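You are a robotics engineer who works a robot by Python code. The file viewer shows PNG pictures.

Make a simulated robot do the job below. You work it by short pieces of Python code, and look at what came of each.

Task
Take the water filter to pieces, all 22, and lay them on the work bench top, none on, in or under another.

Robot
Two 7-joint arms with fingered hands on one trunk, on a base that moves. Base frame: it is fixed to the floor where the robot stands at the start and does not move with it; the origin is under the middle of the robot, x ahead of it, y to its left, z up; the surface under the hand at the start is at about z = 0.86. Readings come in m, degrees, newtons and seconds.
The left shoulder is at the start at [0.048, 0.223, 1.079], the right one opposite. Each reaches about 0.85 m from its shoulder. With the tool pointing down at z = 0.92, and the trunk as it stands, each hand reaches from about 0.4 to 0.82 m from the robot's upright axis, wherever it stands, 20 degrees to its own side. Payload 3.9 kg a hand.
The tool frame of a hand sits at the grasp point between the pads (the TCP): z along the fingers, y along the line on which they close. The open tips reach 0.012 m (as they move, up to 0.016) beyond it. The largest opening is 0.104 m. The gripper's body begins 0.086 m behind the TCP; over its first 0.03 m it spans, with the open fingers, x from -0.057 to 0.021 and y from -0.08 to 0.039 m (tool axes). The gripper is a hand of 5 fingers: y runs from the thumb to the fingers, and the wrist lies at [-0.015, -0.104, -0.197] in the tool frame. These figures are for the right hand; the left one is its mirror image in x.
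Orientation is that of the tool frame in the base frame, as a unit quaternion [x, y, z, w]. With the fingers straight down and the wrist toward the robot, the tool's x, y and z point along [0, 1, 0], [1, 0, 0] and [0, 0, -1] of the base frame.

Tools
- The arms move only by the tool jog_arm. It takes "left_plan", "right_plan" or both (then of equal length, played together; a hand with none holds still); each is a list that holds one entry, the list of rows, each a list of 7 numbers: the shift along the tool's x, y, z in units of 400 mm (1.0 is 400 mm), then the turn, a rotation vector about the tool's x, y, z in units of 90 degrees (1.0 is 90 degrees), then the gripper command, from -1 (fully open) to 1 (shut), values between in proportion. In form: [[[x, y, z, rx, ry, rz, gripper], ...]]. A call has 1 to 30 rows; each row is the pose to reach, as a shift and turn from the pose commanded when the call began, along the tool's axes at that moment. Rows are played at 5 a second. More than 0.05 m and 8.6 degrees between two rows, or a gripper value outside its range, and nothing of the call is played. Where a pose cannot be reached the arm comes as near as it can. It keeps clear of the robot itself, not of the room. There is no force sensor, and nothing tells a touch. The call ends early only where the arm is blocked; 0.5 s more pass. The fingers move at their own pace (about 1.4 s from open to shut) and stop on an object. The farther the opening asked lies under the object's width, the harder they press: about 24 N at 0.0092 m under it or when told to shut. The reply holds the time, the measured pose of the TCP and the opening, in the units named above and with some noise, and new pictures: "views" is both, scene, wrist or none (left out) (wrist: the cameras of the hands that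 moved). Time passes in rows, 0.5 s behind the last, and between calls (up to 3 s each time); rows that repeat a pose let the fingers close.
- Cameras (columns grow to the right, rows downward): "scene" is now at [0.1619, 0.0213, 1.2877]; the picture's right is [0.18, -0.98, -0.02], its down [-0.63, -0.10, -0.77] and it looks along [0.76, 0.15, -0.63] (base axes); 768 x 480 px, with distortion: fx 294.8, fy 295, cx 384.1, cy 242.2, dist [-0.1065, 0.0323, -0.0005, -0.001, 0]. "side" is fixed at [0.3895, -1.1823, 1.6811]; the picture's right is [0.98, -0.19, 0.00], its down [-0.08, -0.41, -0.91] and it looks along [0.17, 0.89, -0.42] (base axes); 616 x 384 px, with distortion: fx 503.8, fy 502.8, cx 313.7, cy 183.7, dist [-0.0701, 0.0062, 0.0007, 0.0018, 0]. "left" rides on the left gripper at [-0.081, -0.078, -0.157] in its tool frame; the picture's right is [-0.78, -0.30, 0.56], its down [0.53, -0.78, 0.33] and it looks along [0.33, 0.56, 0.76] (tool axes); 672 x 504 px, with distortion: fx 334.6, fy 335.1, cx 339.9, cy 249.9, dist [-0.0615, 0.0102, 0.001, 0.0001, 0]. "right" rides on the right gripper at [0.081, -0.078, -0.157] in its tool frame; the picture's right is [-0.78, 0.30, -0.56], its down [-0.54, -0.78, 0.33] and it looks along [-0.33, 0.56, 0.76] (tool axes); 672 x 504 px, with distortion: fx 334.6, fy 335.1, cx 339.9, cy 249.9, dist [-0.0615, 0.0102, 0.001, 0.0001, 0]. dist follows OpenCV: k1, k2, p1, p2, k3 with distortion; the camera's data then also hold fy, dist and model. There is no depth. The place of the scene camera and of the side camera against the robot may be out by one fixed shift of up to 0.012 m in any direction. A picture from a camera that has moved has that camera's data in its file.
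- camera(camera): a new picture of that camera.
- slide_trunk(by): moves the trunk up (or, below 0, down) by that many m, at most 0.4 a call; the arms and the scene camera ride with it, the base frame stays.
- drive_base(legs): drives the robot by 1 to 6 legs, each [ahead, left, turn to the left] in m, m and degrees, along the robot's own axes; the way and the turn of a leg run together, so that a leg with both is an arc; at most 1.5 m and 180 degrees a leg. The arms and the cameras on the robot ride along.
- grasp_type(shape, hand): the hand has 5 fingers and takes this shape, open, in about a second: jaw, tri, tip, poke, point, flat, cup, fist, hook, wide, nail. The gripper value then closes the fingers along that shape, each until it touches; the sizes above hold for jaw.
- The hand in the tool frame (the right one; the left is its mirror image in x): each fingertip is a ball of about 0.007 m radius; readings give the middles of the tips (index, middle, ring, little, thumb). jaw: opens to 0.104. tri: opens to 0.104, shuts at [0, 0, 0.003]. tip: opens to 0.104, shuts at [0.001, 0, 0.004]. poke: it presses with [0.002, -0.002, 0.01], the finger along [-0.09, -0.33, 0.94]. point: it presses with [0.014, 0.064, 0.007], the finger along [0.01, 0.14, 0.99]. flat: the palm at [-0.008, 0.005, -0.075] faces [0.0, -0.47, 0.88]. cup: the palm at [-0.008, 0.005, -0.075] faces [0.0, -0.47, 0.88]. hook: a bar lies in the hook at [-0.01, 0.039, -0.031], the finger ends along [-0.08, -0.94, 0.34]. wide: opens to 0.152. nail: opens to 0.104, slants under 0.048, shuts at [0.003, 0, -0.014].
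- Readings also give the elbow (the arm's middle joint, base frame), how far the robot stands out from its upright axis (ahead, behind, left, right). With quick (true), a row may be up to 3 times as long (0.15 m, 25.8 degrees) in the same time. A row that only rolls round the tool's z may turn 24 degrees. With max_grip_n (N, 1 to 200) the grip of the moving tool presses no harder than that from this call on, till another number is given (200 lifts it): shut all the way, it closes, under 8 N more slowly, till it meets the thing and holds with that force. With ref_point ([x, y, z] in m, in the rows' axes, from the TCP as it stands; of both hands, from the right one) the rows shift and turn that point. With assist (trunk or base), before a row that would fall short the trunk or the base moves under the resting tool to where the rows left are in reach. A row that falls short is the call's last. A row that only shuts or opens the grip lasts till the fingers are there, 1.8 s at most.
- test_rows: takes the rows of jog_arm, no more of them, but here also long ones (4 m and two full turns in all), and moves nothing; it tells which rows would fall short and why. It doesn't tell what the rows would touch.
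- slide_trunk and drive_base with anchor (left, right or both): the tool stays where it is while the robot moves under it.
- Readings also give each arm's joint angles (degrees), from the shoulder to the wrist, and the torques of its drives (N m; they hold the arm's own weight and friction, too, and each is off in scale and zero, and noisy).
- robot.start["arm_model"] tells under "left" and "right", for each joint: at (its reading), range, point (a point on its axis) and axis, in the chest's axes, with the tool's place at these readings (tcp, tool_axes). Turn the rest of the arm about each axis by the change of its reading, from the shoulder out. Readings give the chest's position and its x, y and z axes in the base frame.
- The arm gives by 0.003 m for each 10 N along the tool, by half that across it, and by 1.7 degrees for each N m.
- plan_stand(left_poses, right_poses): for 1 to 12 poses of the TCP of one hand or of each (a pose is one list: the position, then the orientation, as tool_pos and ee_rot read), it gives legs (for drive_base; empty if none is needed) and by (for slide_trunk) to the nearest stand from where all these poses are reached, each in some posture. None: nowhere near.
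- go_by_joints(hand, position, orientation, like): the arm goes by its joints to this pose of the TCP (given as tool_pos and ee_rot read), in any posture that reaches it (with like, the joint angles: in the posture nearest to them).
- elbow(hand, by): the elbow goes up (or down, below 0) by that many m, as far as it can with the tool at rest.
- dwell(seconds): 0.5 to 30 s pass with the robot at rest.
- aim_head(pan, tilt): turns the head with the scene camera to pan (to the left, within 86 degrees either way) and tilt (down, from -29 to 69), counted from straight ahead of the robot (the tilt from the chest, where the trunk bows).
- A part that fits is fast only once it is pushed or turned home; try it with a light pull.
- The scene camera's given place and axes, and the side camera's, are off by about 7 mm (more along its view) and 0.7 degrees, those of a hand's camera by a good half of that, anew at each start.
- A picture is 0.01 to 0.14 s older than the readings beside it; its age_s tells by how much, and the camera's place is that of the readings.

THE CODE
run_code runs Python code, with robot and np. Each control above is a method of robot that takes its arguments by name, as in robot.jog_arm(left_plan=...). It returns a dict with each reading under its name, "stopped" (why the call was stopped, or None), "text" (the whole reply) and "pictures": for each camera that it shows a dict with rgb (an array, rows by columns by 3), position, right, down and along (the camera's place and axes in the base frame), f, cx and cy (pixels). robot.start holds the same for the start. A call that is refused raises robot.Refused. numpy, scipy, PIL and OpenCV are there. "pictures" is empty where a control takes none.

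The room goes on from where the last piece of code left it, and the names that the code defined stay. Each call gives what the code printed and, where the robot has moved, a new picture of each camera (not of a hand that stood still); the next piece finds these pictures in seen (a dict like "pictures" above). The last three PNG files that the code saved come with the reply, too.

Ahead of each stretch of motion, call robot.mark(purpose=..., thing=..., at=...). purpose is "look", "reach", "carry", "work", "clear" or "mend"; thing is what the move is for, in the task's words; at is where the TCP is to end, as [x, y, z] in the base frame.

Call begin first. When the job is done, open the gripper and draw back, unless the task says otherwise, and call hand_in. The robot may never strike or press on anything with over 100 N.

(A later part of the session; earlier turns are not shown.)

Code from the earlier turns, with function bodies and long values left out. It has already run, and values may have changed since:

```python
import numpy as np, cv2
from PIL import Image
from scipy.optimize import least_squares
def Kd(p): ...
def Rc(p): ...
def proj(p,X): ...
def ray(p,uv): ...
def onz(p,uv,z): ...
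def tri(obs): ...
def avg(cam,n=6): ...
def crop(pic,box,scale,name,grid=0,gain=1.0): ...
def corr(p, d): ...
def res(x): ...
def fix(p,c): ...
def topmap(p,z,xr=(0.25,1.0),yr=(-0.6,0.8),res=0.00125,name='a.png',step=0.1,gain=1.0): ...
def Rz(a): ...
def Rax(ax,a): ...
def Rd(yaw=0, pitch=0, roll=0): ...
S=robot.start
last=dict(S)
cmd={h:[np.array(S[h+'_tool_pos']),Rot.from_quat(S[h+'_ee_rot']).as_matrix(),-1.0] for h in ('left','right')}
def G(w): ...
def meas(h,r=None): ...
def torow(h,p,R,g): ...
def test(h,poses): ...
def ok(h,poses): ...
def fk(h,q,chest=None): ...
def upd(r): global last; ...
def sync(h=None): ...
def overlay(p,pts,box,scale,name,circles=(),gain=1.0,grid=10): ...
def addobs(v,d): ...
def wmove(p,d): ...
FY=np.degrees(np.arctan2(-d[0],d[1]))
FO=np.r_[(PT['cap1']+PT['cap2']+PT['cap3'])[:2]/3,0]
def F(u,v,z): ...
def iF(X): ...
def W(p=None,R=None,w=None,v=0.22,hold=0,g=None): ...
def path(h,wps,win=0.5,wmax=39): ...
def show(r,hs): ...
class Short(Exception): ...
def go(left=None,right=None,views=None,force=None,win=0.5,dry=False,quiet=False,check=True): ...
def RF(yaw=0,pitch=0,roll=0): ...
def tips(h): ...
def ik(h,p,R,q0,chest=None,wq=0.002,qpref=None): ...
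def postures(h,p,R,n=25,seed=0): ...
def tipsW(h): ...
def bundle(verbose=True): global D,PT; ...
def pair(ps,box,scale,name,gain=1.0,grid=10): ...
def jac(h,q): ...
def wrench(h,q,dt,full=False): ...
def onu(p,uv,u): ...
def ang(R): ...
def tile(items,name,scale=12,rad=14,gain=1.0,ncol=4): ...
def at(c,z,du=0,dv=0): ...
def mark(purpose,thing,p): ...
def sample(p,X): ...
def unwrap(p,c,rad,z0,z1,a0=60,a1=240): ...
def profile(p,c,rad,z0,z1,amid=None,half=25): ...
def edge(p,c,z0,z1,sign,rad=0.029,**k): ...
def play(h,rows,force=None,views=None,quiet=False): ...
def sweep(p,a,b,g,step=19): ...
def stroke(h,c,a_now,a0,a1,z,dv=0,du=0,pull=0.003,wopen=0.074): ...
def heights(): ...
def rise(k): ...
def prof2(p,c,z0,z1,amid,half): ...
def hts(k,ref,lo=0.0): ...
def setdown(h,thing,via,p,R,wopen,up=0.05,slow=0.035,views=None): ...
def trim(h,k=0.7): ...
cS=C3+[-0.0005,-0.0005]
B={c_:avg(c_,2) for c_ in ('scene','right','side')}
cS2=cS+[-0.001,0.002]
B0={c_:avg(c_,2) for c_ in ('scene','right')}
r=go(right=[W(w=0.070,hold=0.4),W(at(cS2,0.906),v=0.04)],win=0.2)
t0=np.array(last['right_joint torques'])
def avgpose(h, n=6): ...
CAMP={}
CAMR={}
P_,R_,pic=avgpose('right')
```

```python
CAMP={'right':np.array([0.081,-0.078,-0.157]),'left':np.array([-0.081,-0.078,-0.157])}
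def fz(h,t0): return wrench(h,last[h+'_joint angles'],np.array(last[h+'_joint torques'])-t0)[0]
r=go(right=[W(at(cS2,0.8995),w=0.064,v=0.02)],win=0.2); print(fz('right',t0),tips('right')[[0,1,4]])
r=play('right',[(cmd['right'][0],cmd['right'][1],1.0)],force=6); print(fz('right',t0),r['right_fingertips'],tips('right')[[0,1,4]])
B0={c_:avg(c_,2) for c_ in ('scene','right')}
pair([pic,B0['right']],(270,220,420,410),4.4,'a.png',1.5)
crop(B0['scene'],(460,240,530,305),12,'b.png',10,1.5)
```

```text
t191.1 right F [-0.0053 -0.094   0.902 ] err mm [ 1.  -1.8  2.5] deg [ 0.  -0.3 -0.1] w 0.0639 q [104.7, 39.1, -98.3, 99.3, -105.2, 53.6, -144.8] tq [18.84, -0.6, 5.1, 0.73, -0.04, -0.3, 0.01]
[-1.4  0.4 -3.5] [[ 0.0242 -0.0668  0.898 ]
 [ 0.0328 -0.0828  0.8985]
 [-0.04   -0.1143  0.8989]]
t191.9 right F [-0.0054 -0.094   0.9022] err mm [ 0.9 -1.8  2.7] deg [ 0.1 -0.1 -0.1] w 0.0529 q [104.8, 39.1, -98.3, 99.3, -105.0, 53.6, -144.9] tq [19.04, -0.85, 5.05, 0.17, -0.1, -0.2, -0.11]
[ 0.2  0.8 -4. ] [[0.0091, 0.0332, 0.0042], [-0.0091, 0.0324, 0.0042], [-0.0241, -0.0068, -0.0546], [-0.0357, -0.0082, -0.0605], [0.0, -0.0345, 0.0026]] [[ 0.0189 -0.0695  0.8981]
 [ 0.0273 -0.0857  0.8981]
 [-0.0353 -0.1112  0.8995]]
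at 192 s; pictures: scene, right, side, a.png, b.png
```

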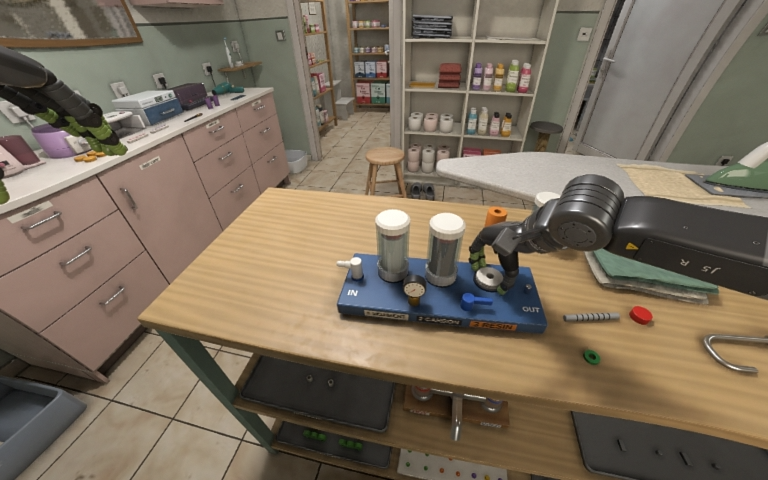

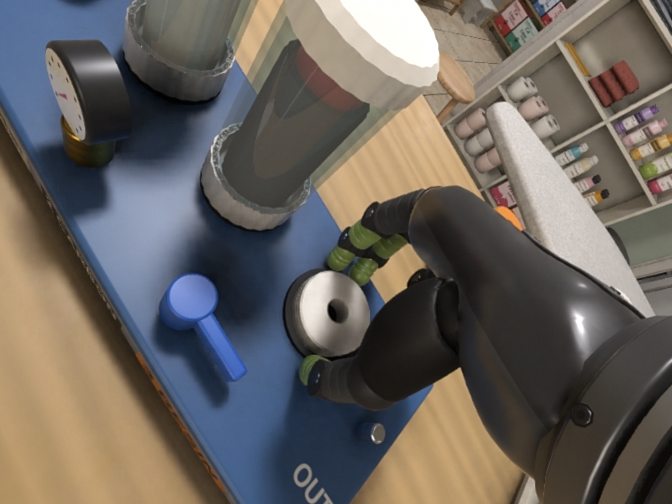

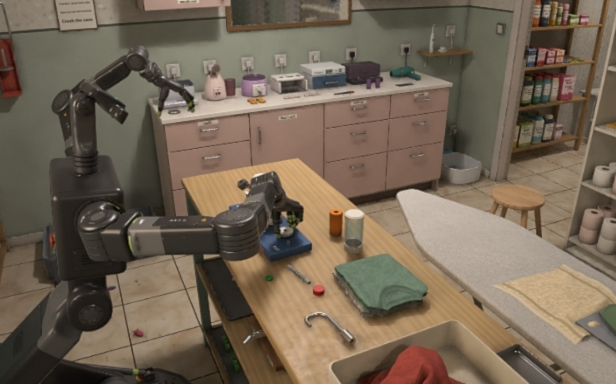

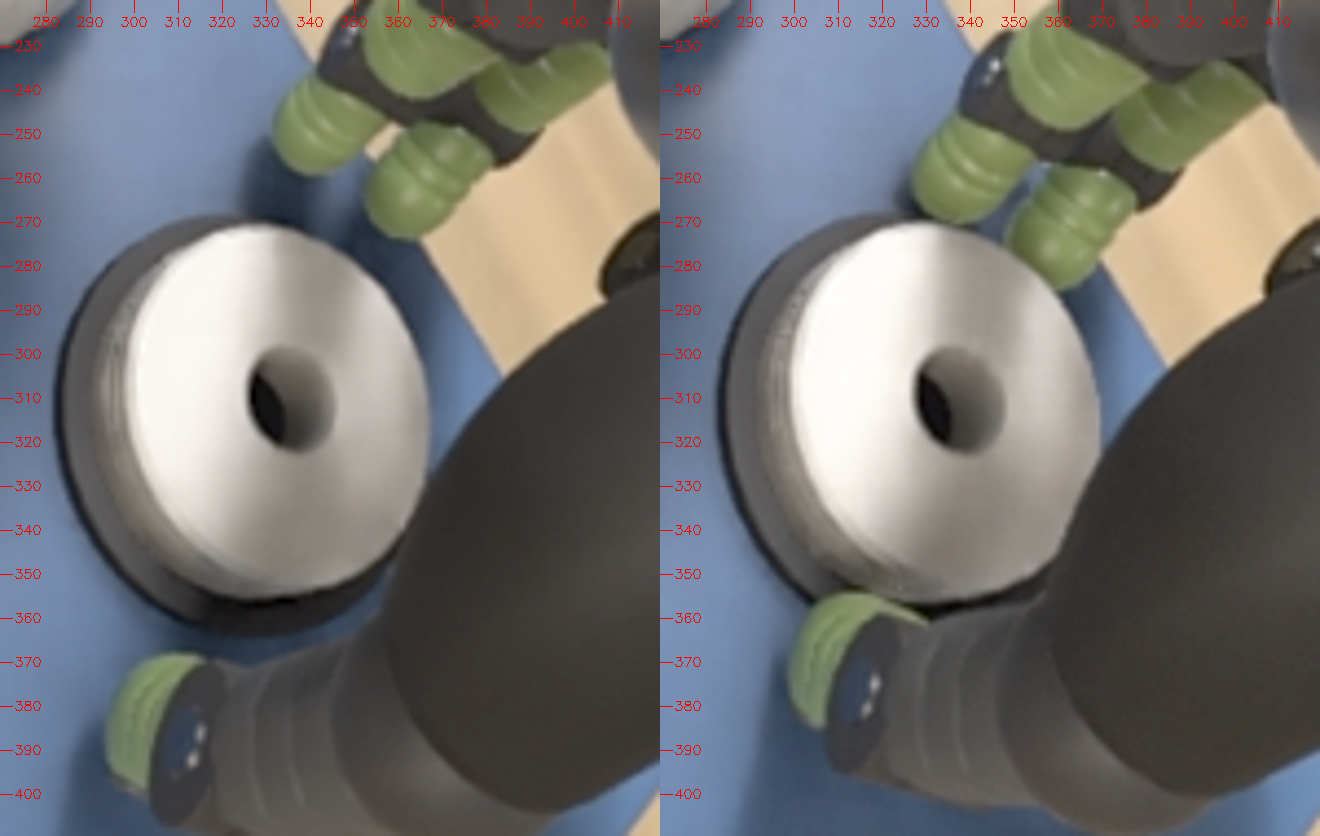

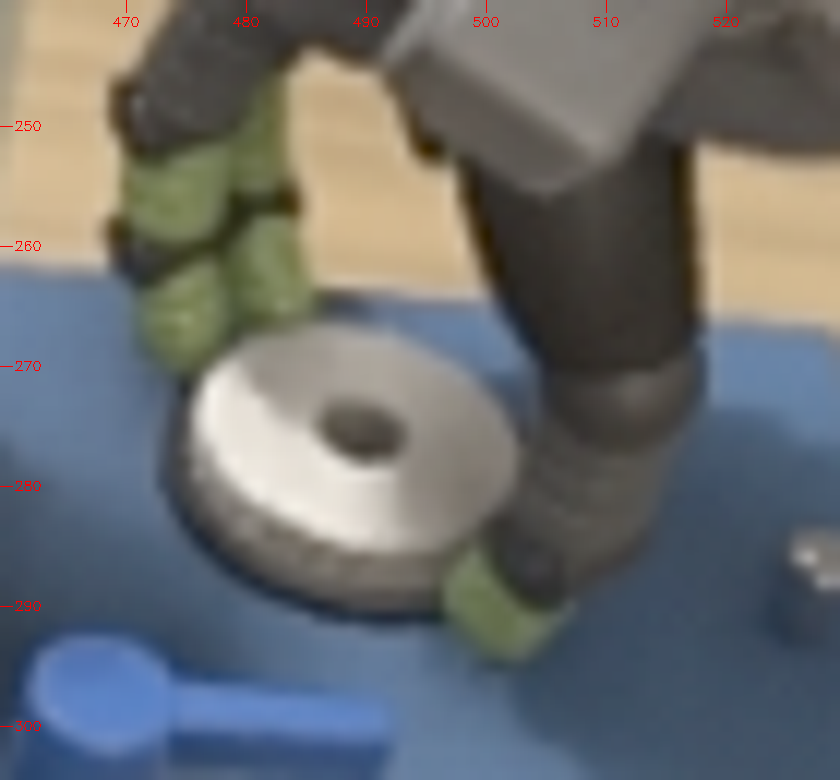

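```python
mark('carry','black seal of column 3',F(0.06,-0.26,0.871))
r=go(right=[W(at(cS2,0.924),v=0.02)]); print(r['right_fingertips'])
B1={c_:avg(c_,2) for c_ in ('scene','right')}
pair([B0['right'],B1['right']],(250,220,400,410),4.4,'a.png',1.5)
crop(B1['scene'],(460,235,530,300),12,'b.png',10,1.5)
```

```text
t194.2 right F [-0.0045 -0.0949  0.9235] err mm [ 1.8 -2.7 -0.5] deg [-0.1  0.   0. ] w 0.0105 q [106.7, 39.1, -96.9, 99.0, -102.2, 56.0, -146.3] tq [22.35, -0.06, 7.11, -0.14, -0.31, -0.76, 0.07]
[[0.0091, 0.0111, 0.005], [-0.0089, 0.0126, 0.0043], [-0.0253, -0.0067, -0.0548], [-0.0375, -0.0084, -0.0621], [-0.0002, -0.0148, 0.0034]]
at 194 s; pictures: scene, right, side, a.png, b.png
```

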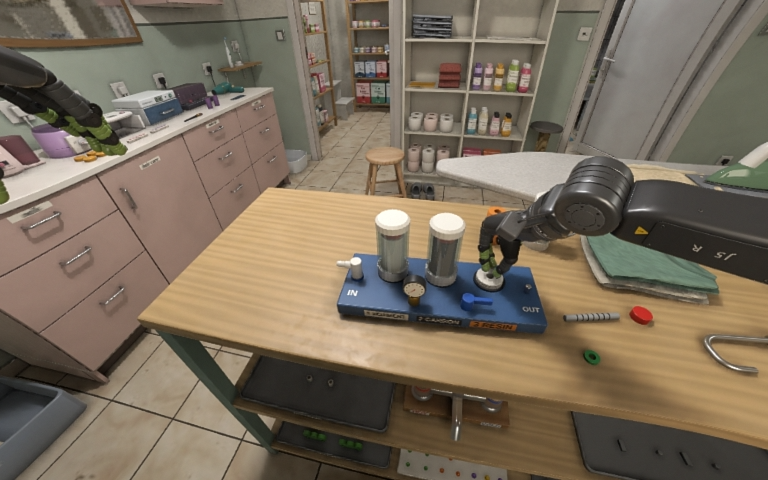

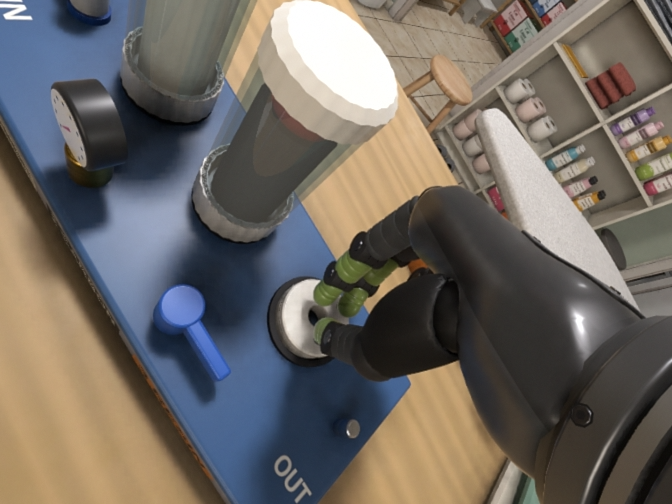

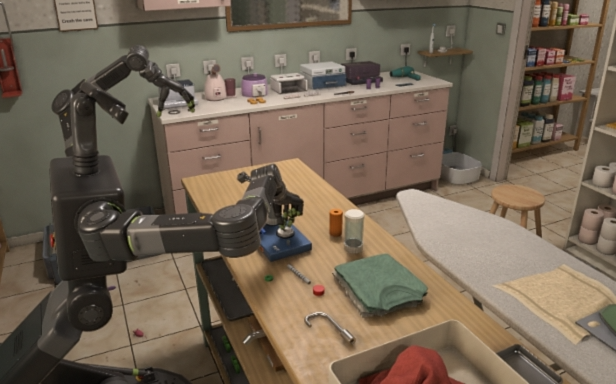

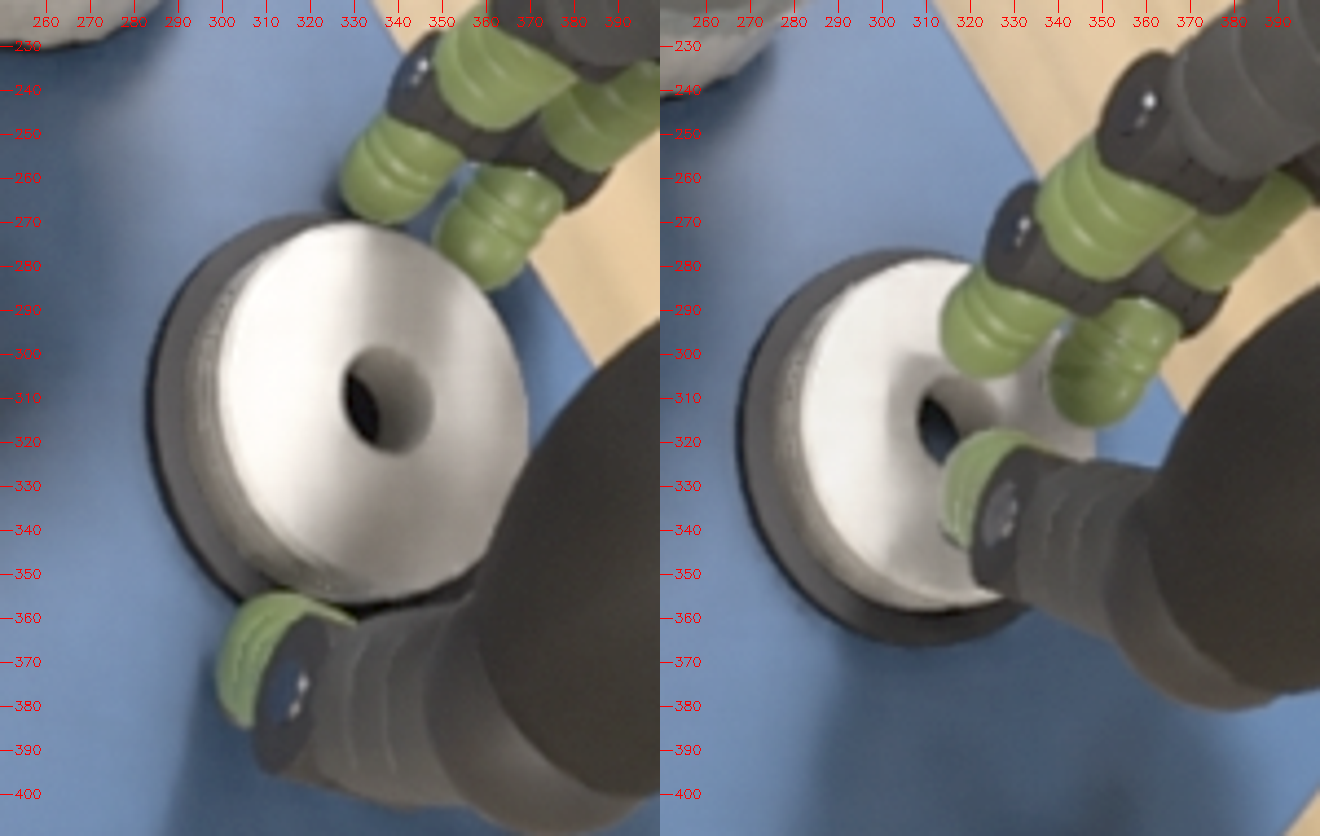

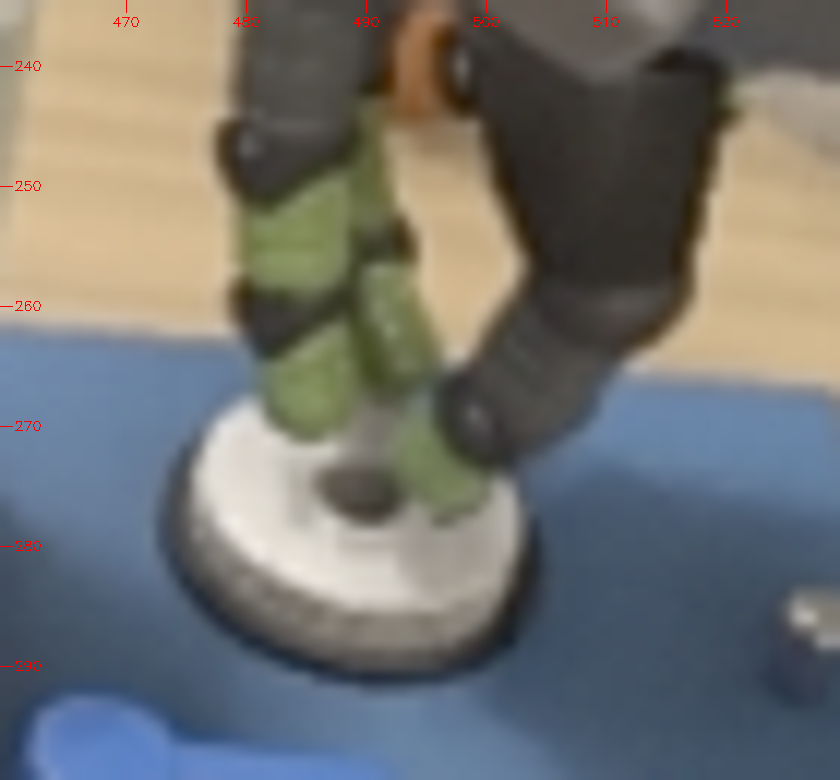

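```python
def fitcircle(p,c,z,rad,a0,a1,sign,span=0.002,free_r=True,chan=None):
    # edge points of a level circle, searched radially; sign>0: brighter outside
    C=at(c,z); a=np.radians(np.arange(a0,a1,3)+FY); rr=rad+np.arange(-span,span,0.00005)
    X=np.stack([C[0]+rr[None]*np.cos(a)[:,None],C[1]+rr[None]*np.sin(a)[:,None],np.full((len(a),len(rr)),z)],-1)
    v=sample(dict(p,rgb=p['rgb'].astype(np.float32)),X); v=v.mean(2) if chan is None else v@np.array(chan,float)
    g=np.gradient(cv2.GaussianBlur(v.astype(np.float32),(0,0),sigmaX=4,sigmaY=0.5),axis=1)*sign
    re=rr[g.argmax(1)]; af=a-np.radians(FY)
    f=lambda x: x[0]*np.cos(af)+x[1]*np.sin(af)+(x[2] if free_r else rad)-re
    s=least_squares(f,[0,0,rad],loss='soft_l1',f_scale=0.0002)
    return np.array(c)+s.x[:2],s.x[2] if free_r else rad,np.abs(s.fun).mean()
pic=fix(avg('right',5),'right')
for a in (120,150,180):
    C=at(cS,0); an=np.radians(a+np.linspace(-6,6,9)+FY); z=np.arange(0.886,0.908,0.0005)
    X=np.stack([C[0]+0.029*np.cos(an)[None]+0*z[:,None],C[1]+0.029*np.sin(an)[None]+0*z[:,None],z[:,None]+0*an[None]],-1)
    print(a,sample(pic,X).mean((1,2)).round().astype(int))
crop(pic,(255,265,365,375),9,'a.png',10,2.0)
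crop(B0['right'],(290,340,340,400),14,'b.png',10,2.0)
```

```text
120 [87 88 88 89 89 90 90 90 90 89 86 83 76 68 59 50 42 35 29 27 29 31 35 40 45 49 51 53 54 55 55 56 56 56 56 56 56 56 56 56 56 56 56 55 55]
150 [92 91 90 89 89 90 90 90 89 85 76 62 45 30 19 14 14 19 27 36 45 51 54 56 56 56 55 55 54 54 54 53 53 52 51 52 53 55 59 62 67 72 77 81 85]
180 [101  98  96  93  91  88  85  78  69  56  42  29  20  16  18  25  34  44  52  57  59  59  59  58  57  57  56  56  56  55  54  53  52  51  53  55  58  60  62
  64  68  74  80  87  92]
at 194 s; pictures: a.png, b.png
```

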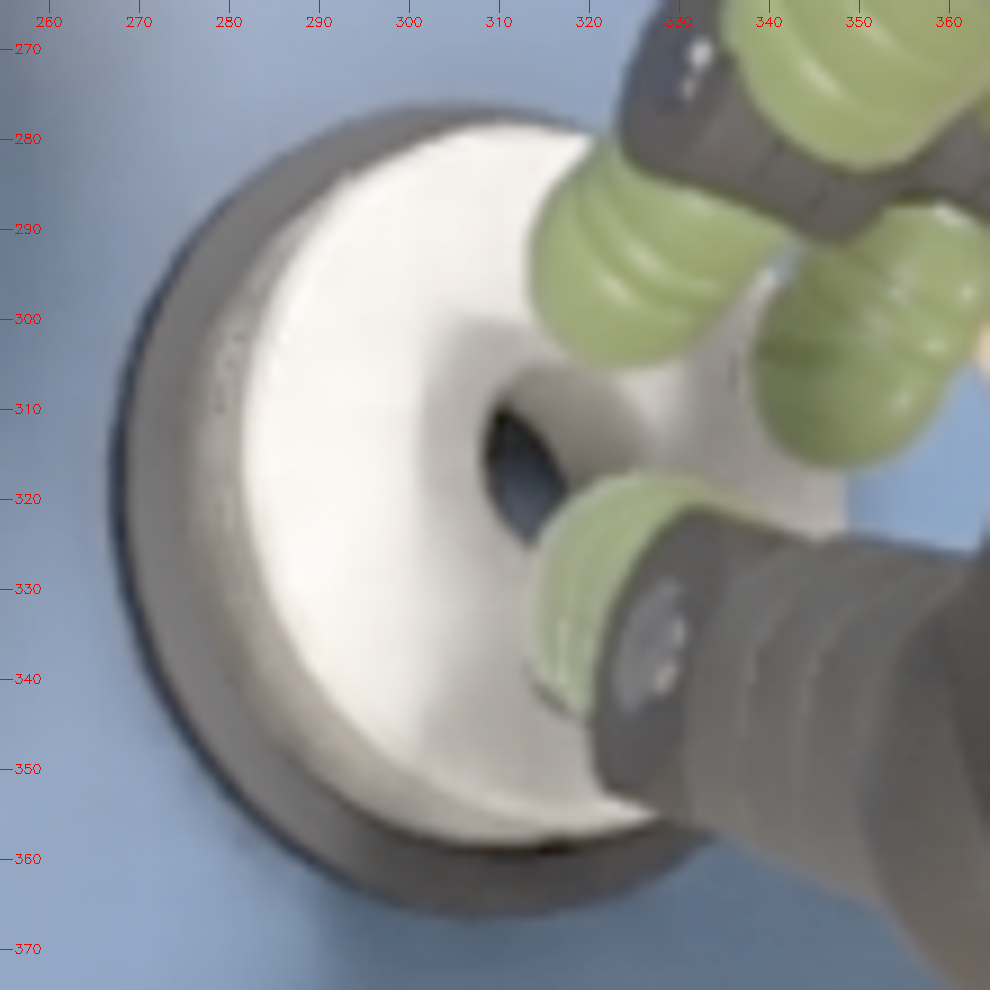

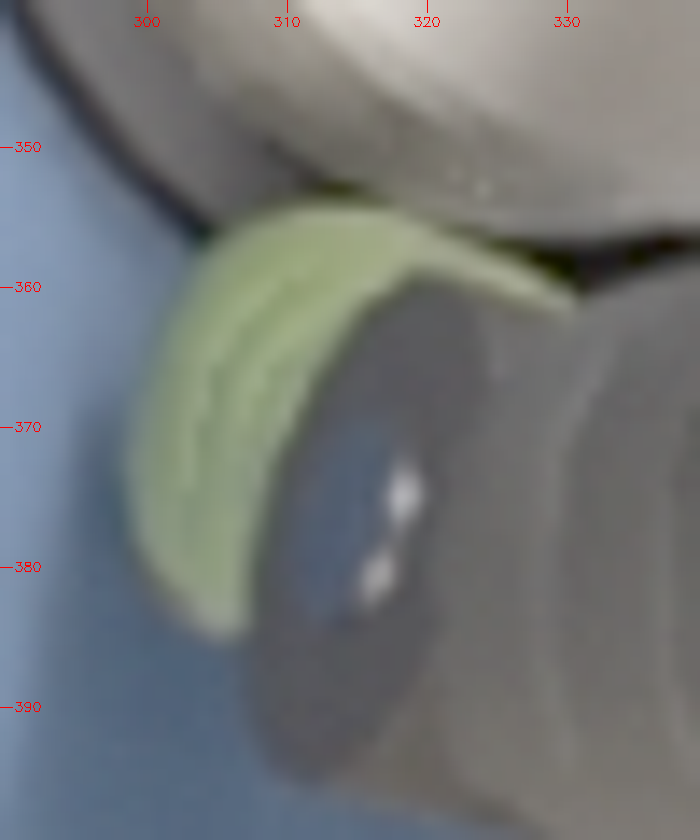

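```python
mark('mend','black seal of column 3',at(cS,0.89))
r=upd(robot.grasp_type(shape='nail',hand='right')); cmd['right'][2]=-1.0
r=go(right=[W(at(cS2,0.912),w=0.0585,hold=0.7),W(at(cS2,0.897),v=0.04)],win=0.3); t0=np.array(last['right_joint torques']); print(r['right_fingertips'],tips('right')[[0,4]])
pic=avg('right',3)
overlay(fix(pic,'right'),tipsW('right')[[0,4]],(270,220,420,410),5.5,'a.png',[(at(cS,0.894),0.029),(at(cS,0.9025),0.024)],1.7)
print(fitcircle(fix(pic,'right'),cS,0.894,0.029,50,120,1,span=0.003,free_r=False),fitcircle(fix(pic,'right'),cS,0.9025,0.0235,60,300,-1,span=0.003))
```

```text
t197.6 right F [-0.0071 -0.0957  0.8972] err mm [-0.8 -3.5  0.2] deg [-0.1  0.   0. ] w 0.058 q [105.0, 39.4, -99.4, 99.9, -105.2, 53.0, -144.5] tq [21.03, -0.12, 6.66, -0.14, -0.51, -0.99, 0.09]
[[0.0, 0.0367, -0.0062], [-0.0081, -0.0033, -0.0468], [-0.0253, -0.0067, -0.0548], [-0.0361, -0.0076, -0.0617], [0.0002, -0.0373, -0.0073]] [[ 0.0247 -0.0774  0.9033]
 [-0.0395 -0.1142  0.9046]]
(array([-0.0072286 , -0.09616378]), 0.029, np.float64(0.00016616278204072075)) (array([-0.00693345, -0.09579101]), np.float64(0.02405923074122362), np.float64(0.00011306229647758387))
at 198 s; pictures: scene, right, side, a.png
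```

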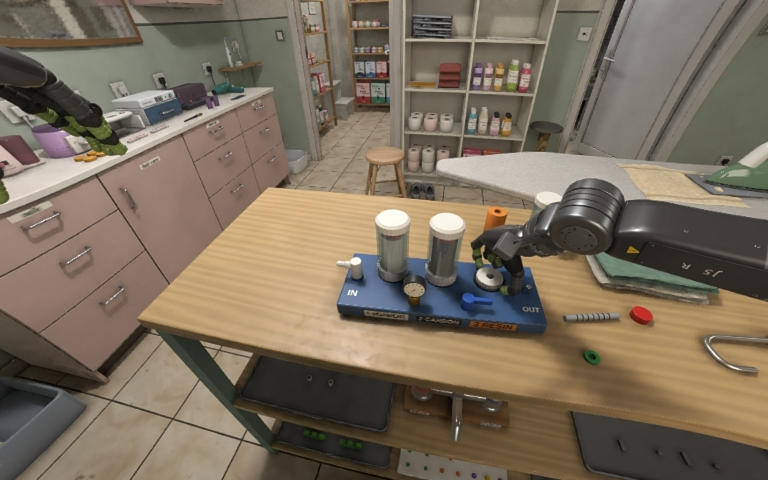

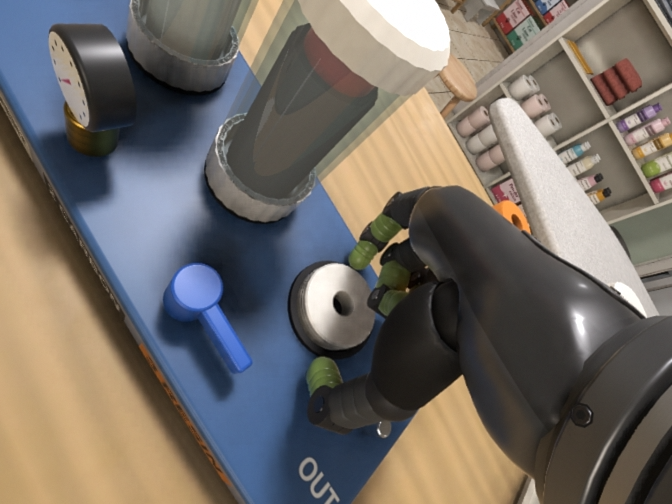

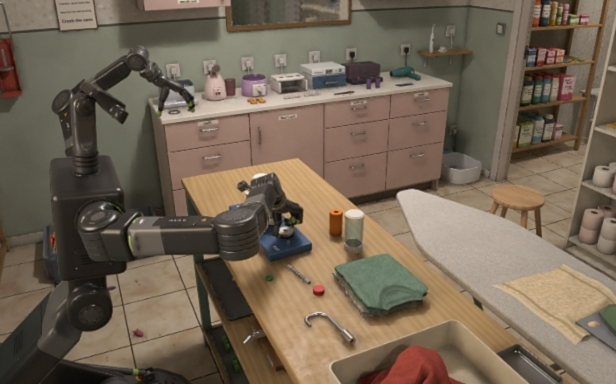

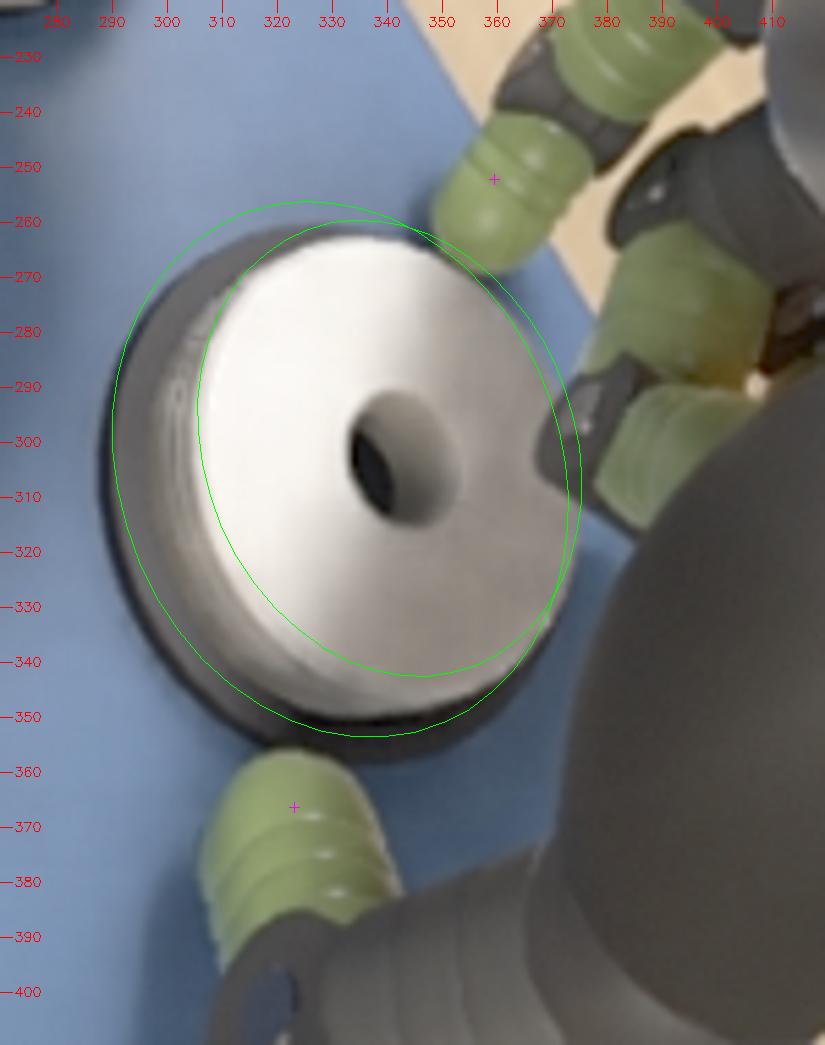

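```python
pf=fix(pic,'right'); zt=(pic['position'][2]-0.157)+0.0067; print(zt)
Tt=iF(onz(pf,[(358.5,258),(322.5,371)],zt)); print(Tt.round(4),Tt.mean(0).round(4),np.linalg.norm(Tt[0]-Tt[1]))
```

```text
0.9036000000000001
[[ 0.0212 -0.0801  0.9036]
 [-0.0406 -0.1161  0.9036]] [-0.0097 -0.0981  0.9036] 0.07155336129559535
at 198 s; pictures: none, as the robot has not moved
```

```python
cS3=cS2+[0.0021,0.0015]; Rr=RF(30)
r=play('right',[(at(cS3,0.8965),Rr,G(0.0585)),(at(cS3,0.892),Rr,G(0.0585)),(at(cS3,0.8885),Rr,G(0.0585))]); print(fz('right',t0),r['right_fingertips'],tips('right')[[0,4]])
p1=avg('right',2)
r=play('right',[(at(cS3,0.8865),Rr,G(0.0585)),(at(cS3,0.8855),Rr,G(0.055)),(at(cS3,0.8845),Rr,G(0.055)),(at(cS3,0.8845),Rr,G(0.0515))],force=14); print(fz('right',t0),r['right_fingertips'],tips('right')[[0,4]])
p2=avg('right',2)
pair([p1,p2],(270,220,420,410),4.4,'a.png',1.7)
crop(avg('scene',2),(460,240,530,305),12,'b.png',10,1.5)
```

```text
t198.7 right F [-0.0041 -0.0932  0.8924] err mm [ 0.1 -2.5  3.9] deg [-0.  -0.1 -0.1] w 0.0581 q [104.3, 38.8, -99.5, 98.9, -105.8, 52.4, -144.5] tq [17.79, -1.05, 4.37, 0.43, -0.22, -0.26, 0.04]
[-0.2  1.3 -6.2] [[0.0, 0.0367, -0.0062], [-0.0081, -0.0033, -0.0468], [-0.0253, -0.0067, -0.0548], [-0.0361, -0.0076, -0.0617], [0.0, -0.0363, -0.0081]] [[ 0.0277 -0.0748  0.8986]
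 [-0.0355 -0.1112  0.9005]]
t200.1 right F [-0.0041 -0.0945  0.8899] err mm [ 0.1 -3.8  5.4] deg [ 0.  -0.3 -0.1] w 0.0556 q [104.0, 38.6, -99.5, 98.9, -106.3, 52.2, -144.1] tq [15.48, -1.49, 2.97, 0.37, 0.06, -0.16, -0.05]
[  1.1   2.5 -10.8] [[0.0004, 0.0314, -0.008], [-0.008, -0.003, -0.0545], [-0.0246, -0.0054, -0.0611], [-0.0354, -0.0069, -0.0661], [0.0, -0.0335, -0.009]] [[ 0.0229 -0.0785  0.898 ]
 [-0.0331 -0.1112  0.8988]]
at 200 s; pictures: scene, right, side, a.png, b.png
```

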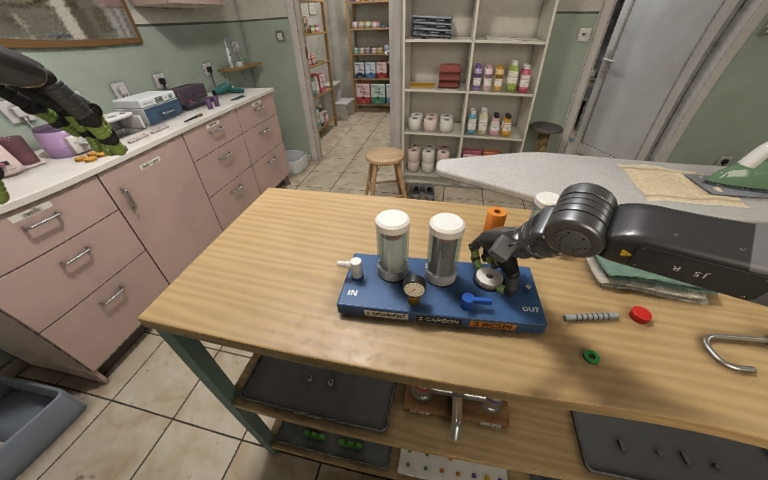

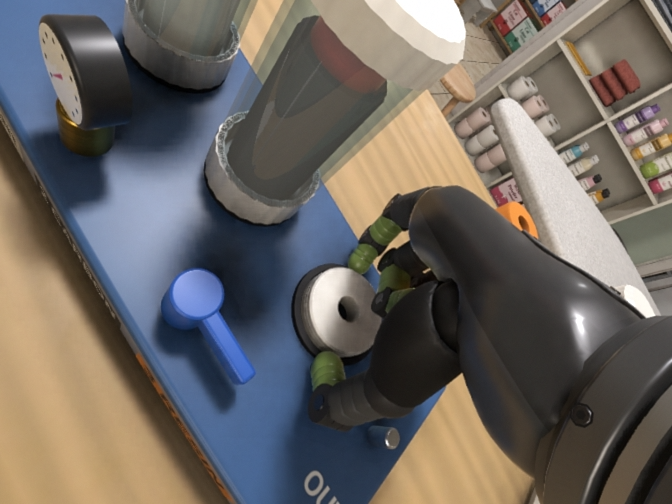

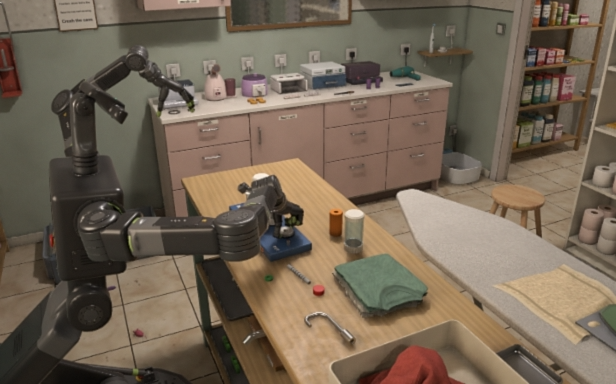

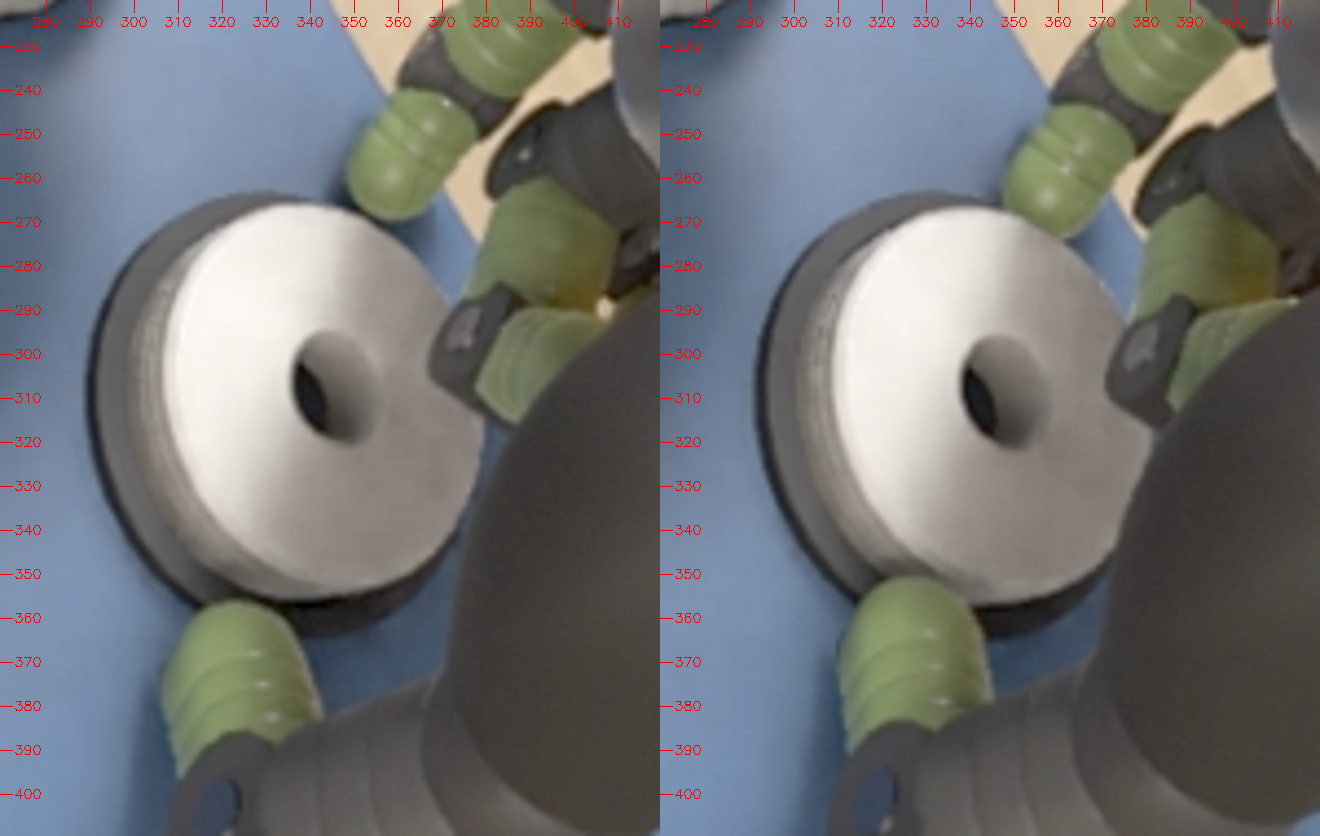

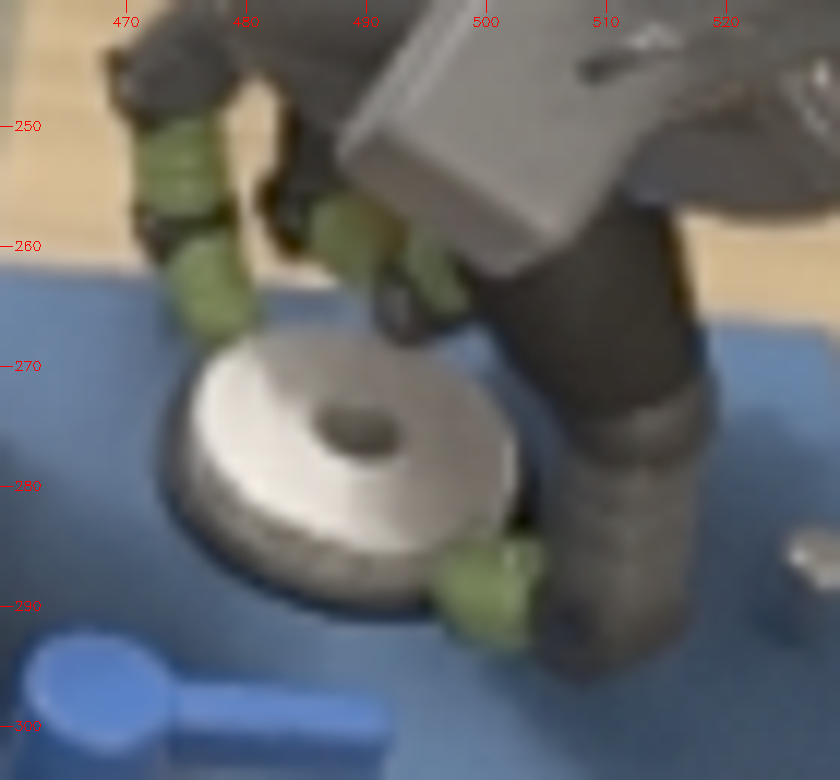

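```python
mark('carry','black seal of column 3',F(0.06,-0.26,0.86))
g=G(0.0515)
r=play('right',[(at(cS3,z,-0.0007,0.0003),Rr,g) for z in (0.891,0.898,0.906,0.914)]); print(r['right_fingertips'])
p3=avg('right',2)
pair([p2,p3],(260,220,410,410),4.4,'a.png',1.7)
crop(avg('scene',2),(460,235,530,300),12,'b.png',10,1.5)
```

```text
t201.4 right F [-0.0061 -0.0919  0.915 ] err mm [-1.2 -1.5  1. ] deg [-0.1  0.   0. ] w 0.0535 q [106.4, 38.8, -98.0, 99.1, -103.1, 54.9, -145.5] tq [21.8, -0.91, 7.07, -0.47, -0.39, -0.83, 0.04]
[[0.0017, 0.0301, -0.0104], [-0.0075, -0.0033, -0.048], [-0.0249, -0.0072, -0.057], [-0.0358, -0.0079, -0.0636], [0.0001, -0.0303, -0.0103]]
at 201 s; pictures: scene, right, side, a.png, b.png
```

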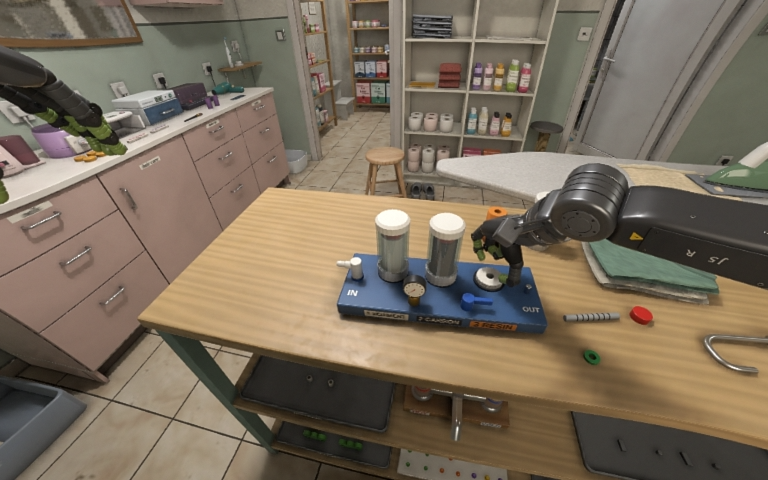

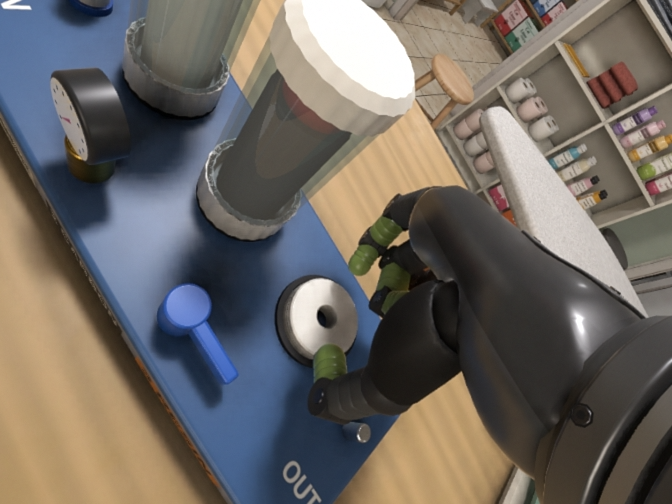

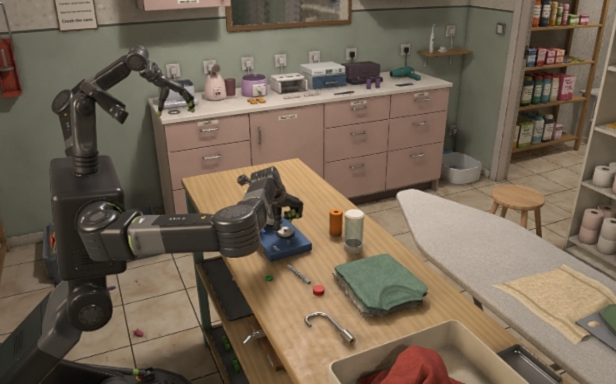

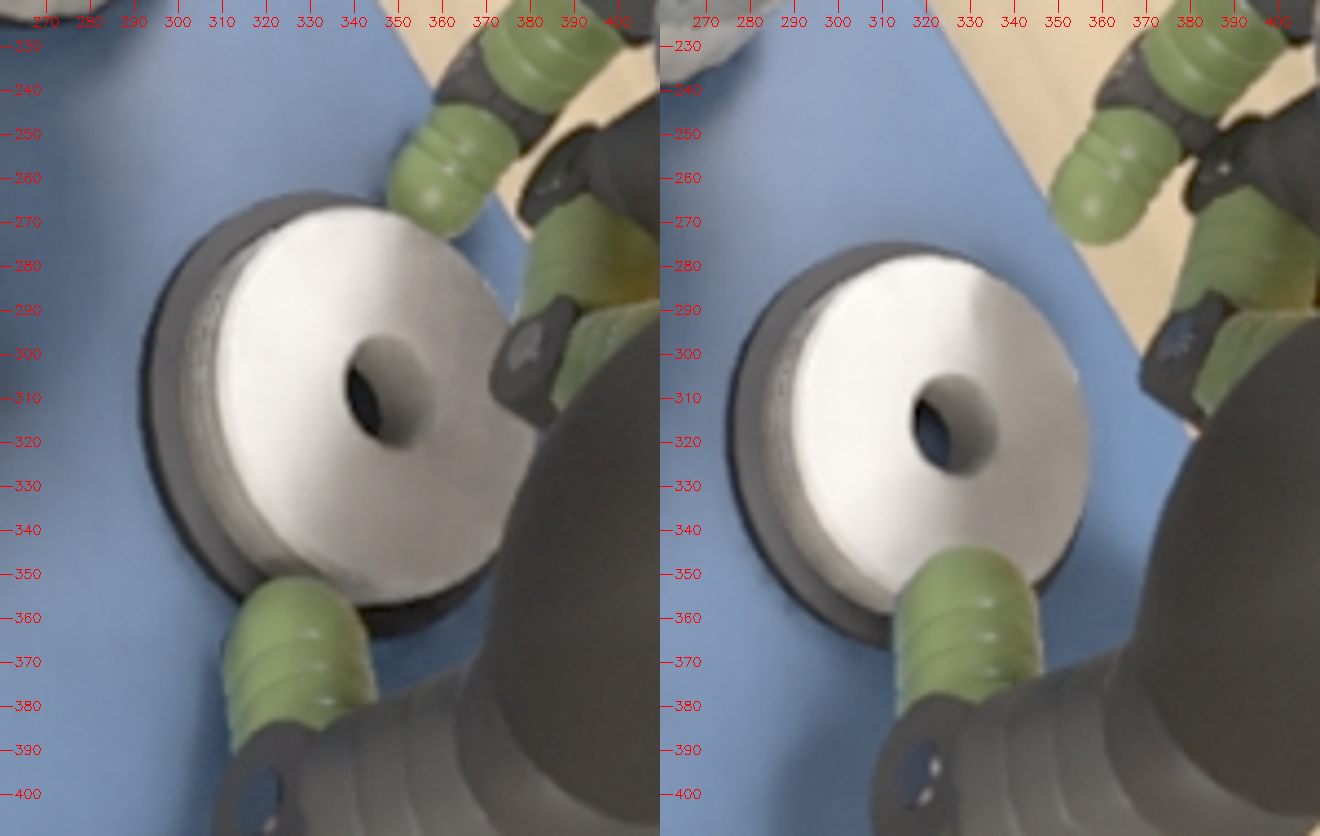

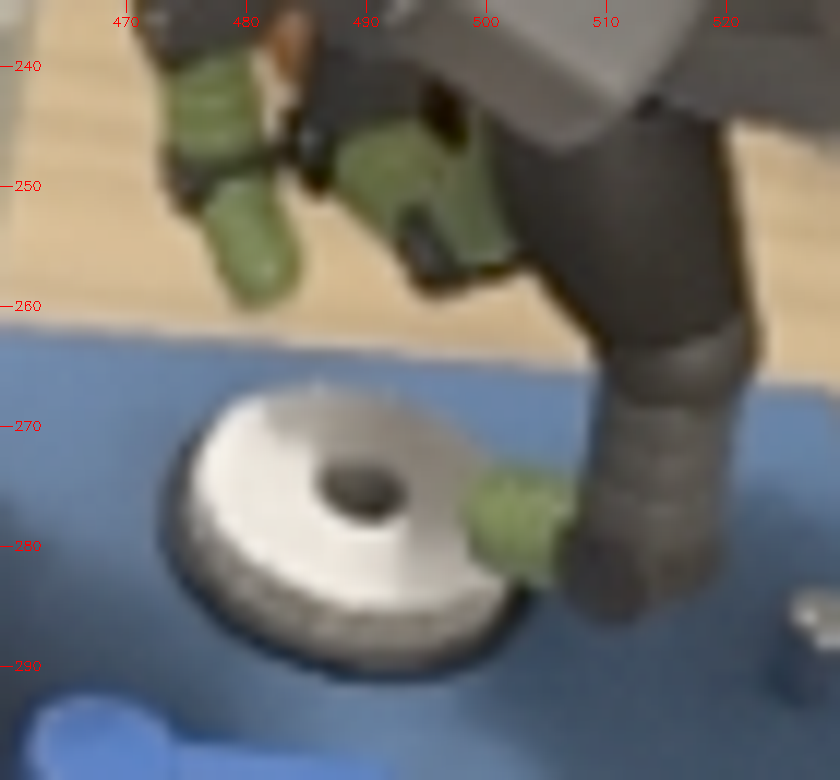

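```python
def ringoff(pc,c):
    pf=fix(pc,'right')
    b=fitcircle(pf,c,0.9025,0.0235,75,175,-1,span=0.003); b=fitcircle(pf,b[0],0.9025,0.024,75,175,-1,span=0.0015,free_r=False)
    o=fitcircle(pf,b[0],0.8915,0.029,100,175,1,span=0.002,free_r=False)
    return ((o[0]-b[0])*1000).round(2),round(o[2]*1000,2),round(b[2]*1000,2)
for nm,pc in (('184',B['right']),('192 grip',B0['right']),('194',B1['right']),('198',pic),('199',p1),('200 grip',p2),('201',p3)):
    print(nm,ringoff(pc,cS))
ims=[]
for pc in (B['right'],B0['right'],B1['right'],pic,p2,p3):
    pf=fix(pc,'right'); b=fitcircle(pf,cS,0.9025,0.0235,75,175,-1,span=0.003); b=fitcircle(pf,b[0],0.9025,0.024,75,175,-1,span=0.0015,free_r=False)
    uu=np.arange(0.04,-0.04,-0.0002); U,V=np.meshgrid(uu,uu,indexing='ij')
    X=FO+np.stack([U+b[0][0],V+b[0][1],0*U+0.894],-1)@Rz(FY).T
    im=(255*(sample(pf,X)/255.)**0.55).astype(np.uint8); cv2.circle(im,(200,200),145,(0,255,0),1); ims.append(im)
Image.fromarray(np.concatenate([np.concatenate(ims[:3],1),np.concatenate(ims[3:],1)],0)).save('a.png')
```

```text
184 (array([ 0.35, -0.29]), np.float64(0.05), np.float64(0.1))
192 grip (array([-0.32, -0.71]), np.float64(0.04), np.float64(0.07))
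194 (array([-0.37, -0.62]), np.float64(0.05), np.float64(0.1))
198 (array([-0.32, -0.68]), np.float64(0.05), np.float64(0.08))
199 (array([-0.33, -0.65]), np.float64(0.05), np.float64(0.07))
200 grip (array([ 0.06, -0.36]), np.float64(0.04), np.float64(0.11))
201 (array([ 0.14, -0.38]), np.float64(0.04), np.float64(0.1))
at 201 s; pictures: a.png
```

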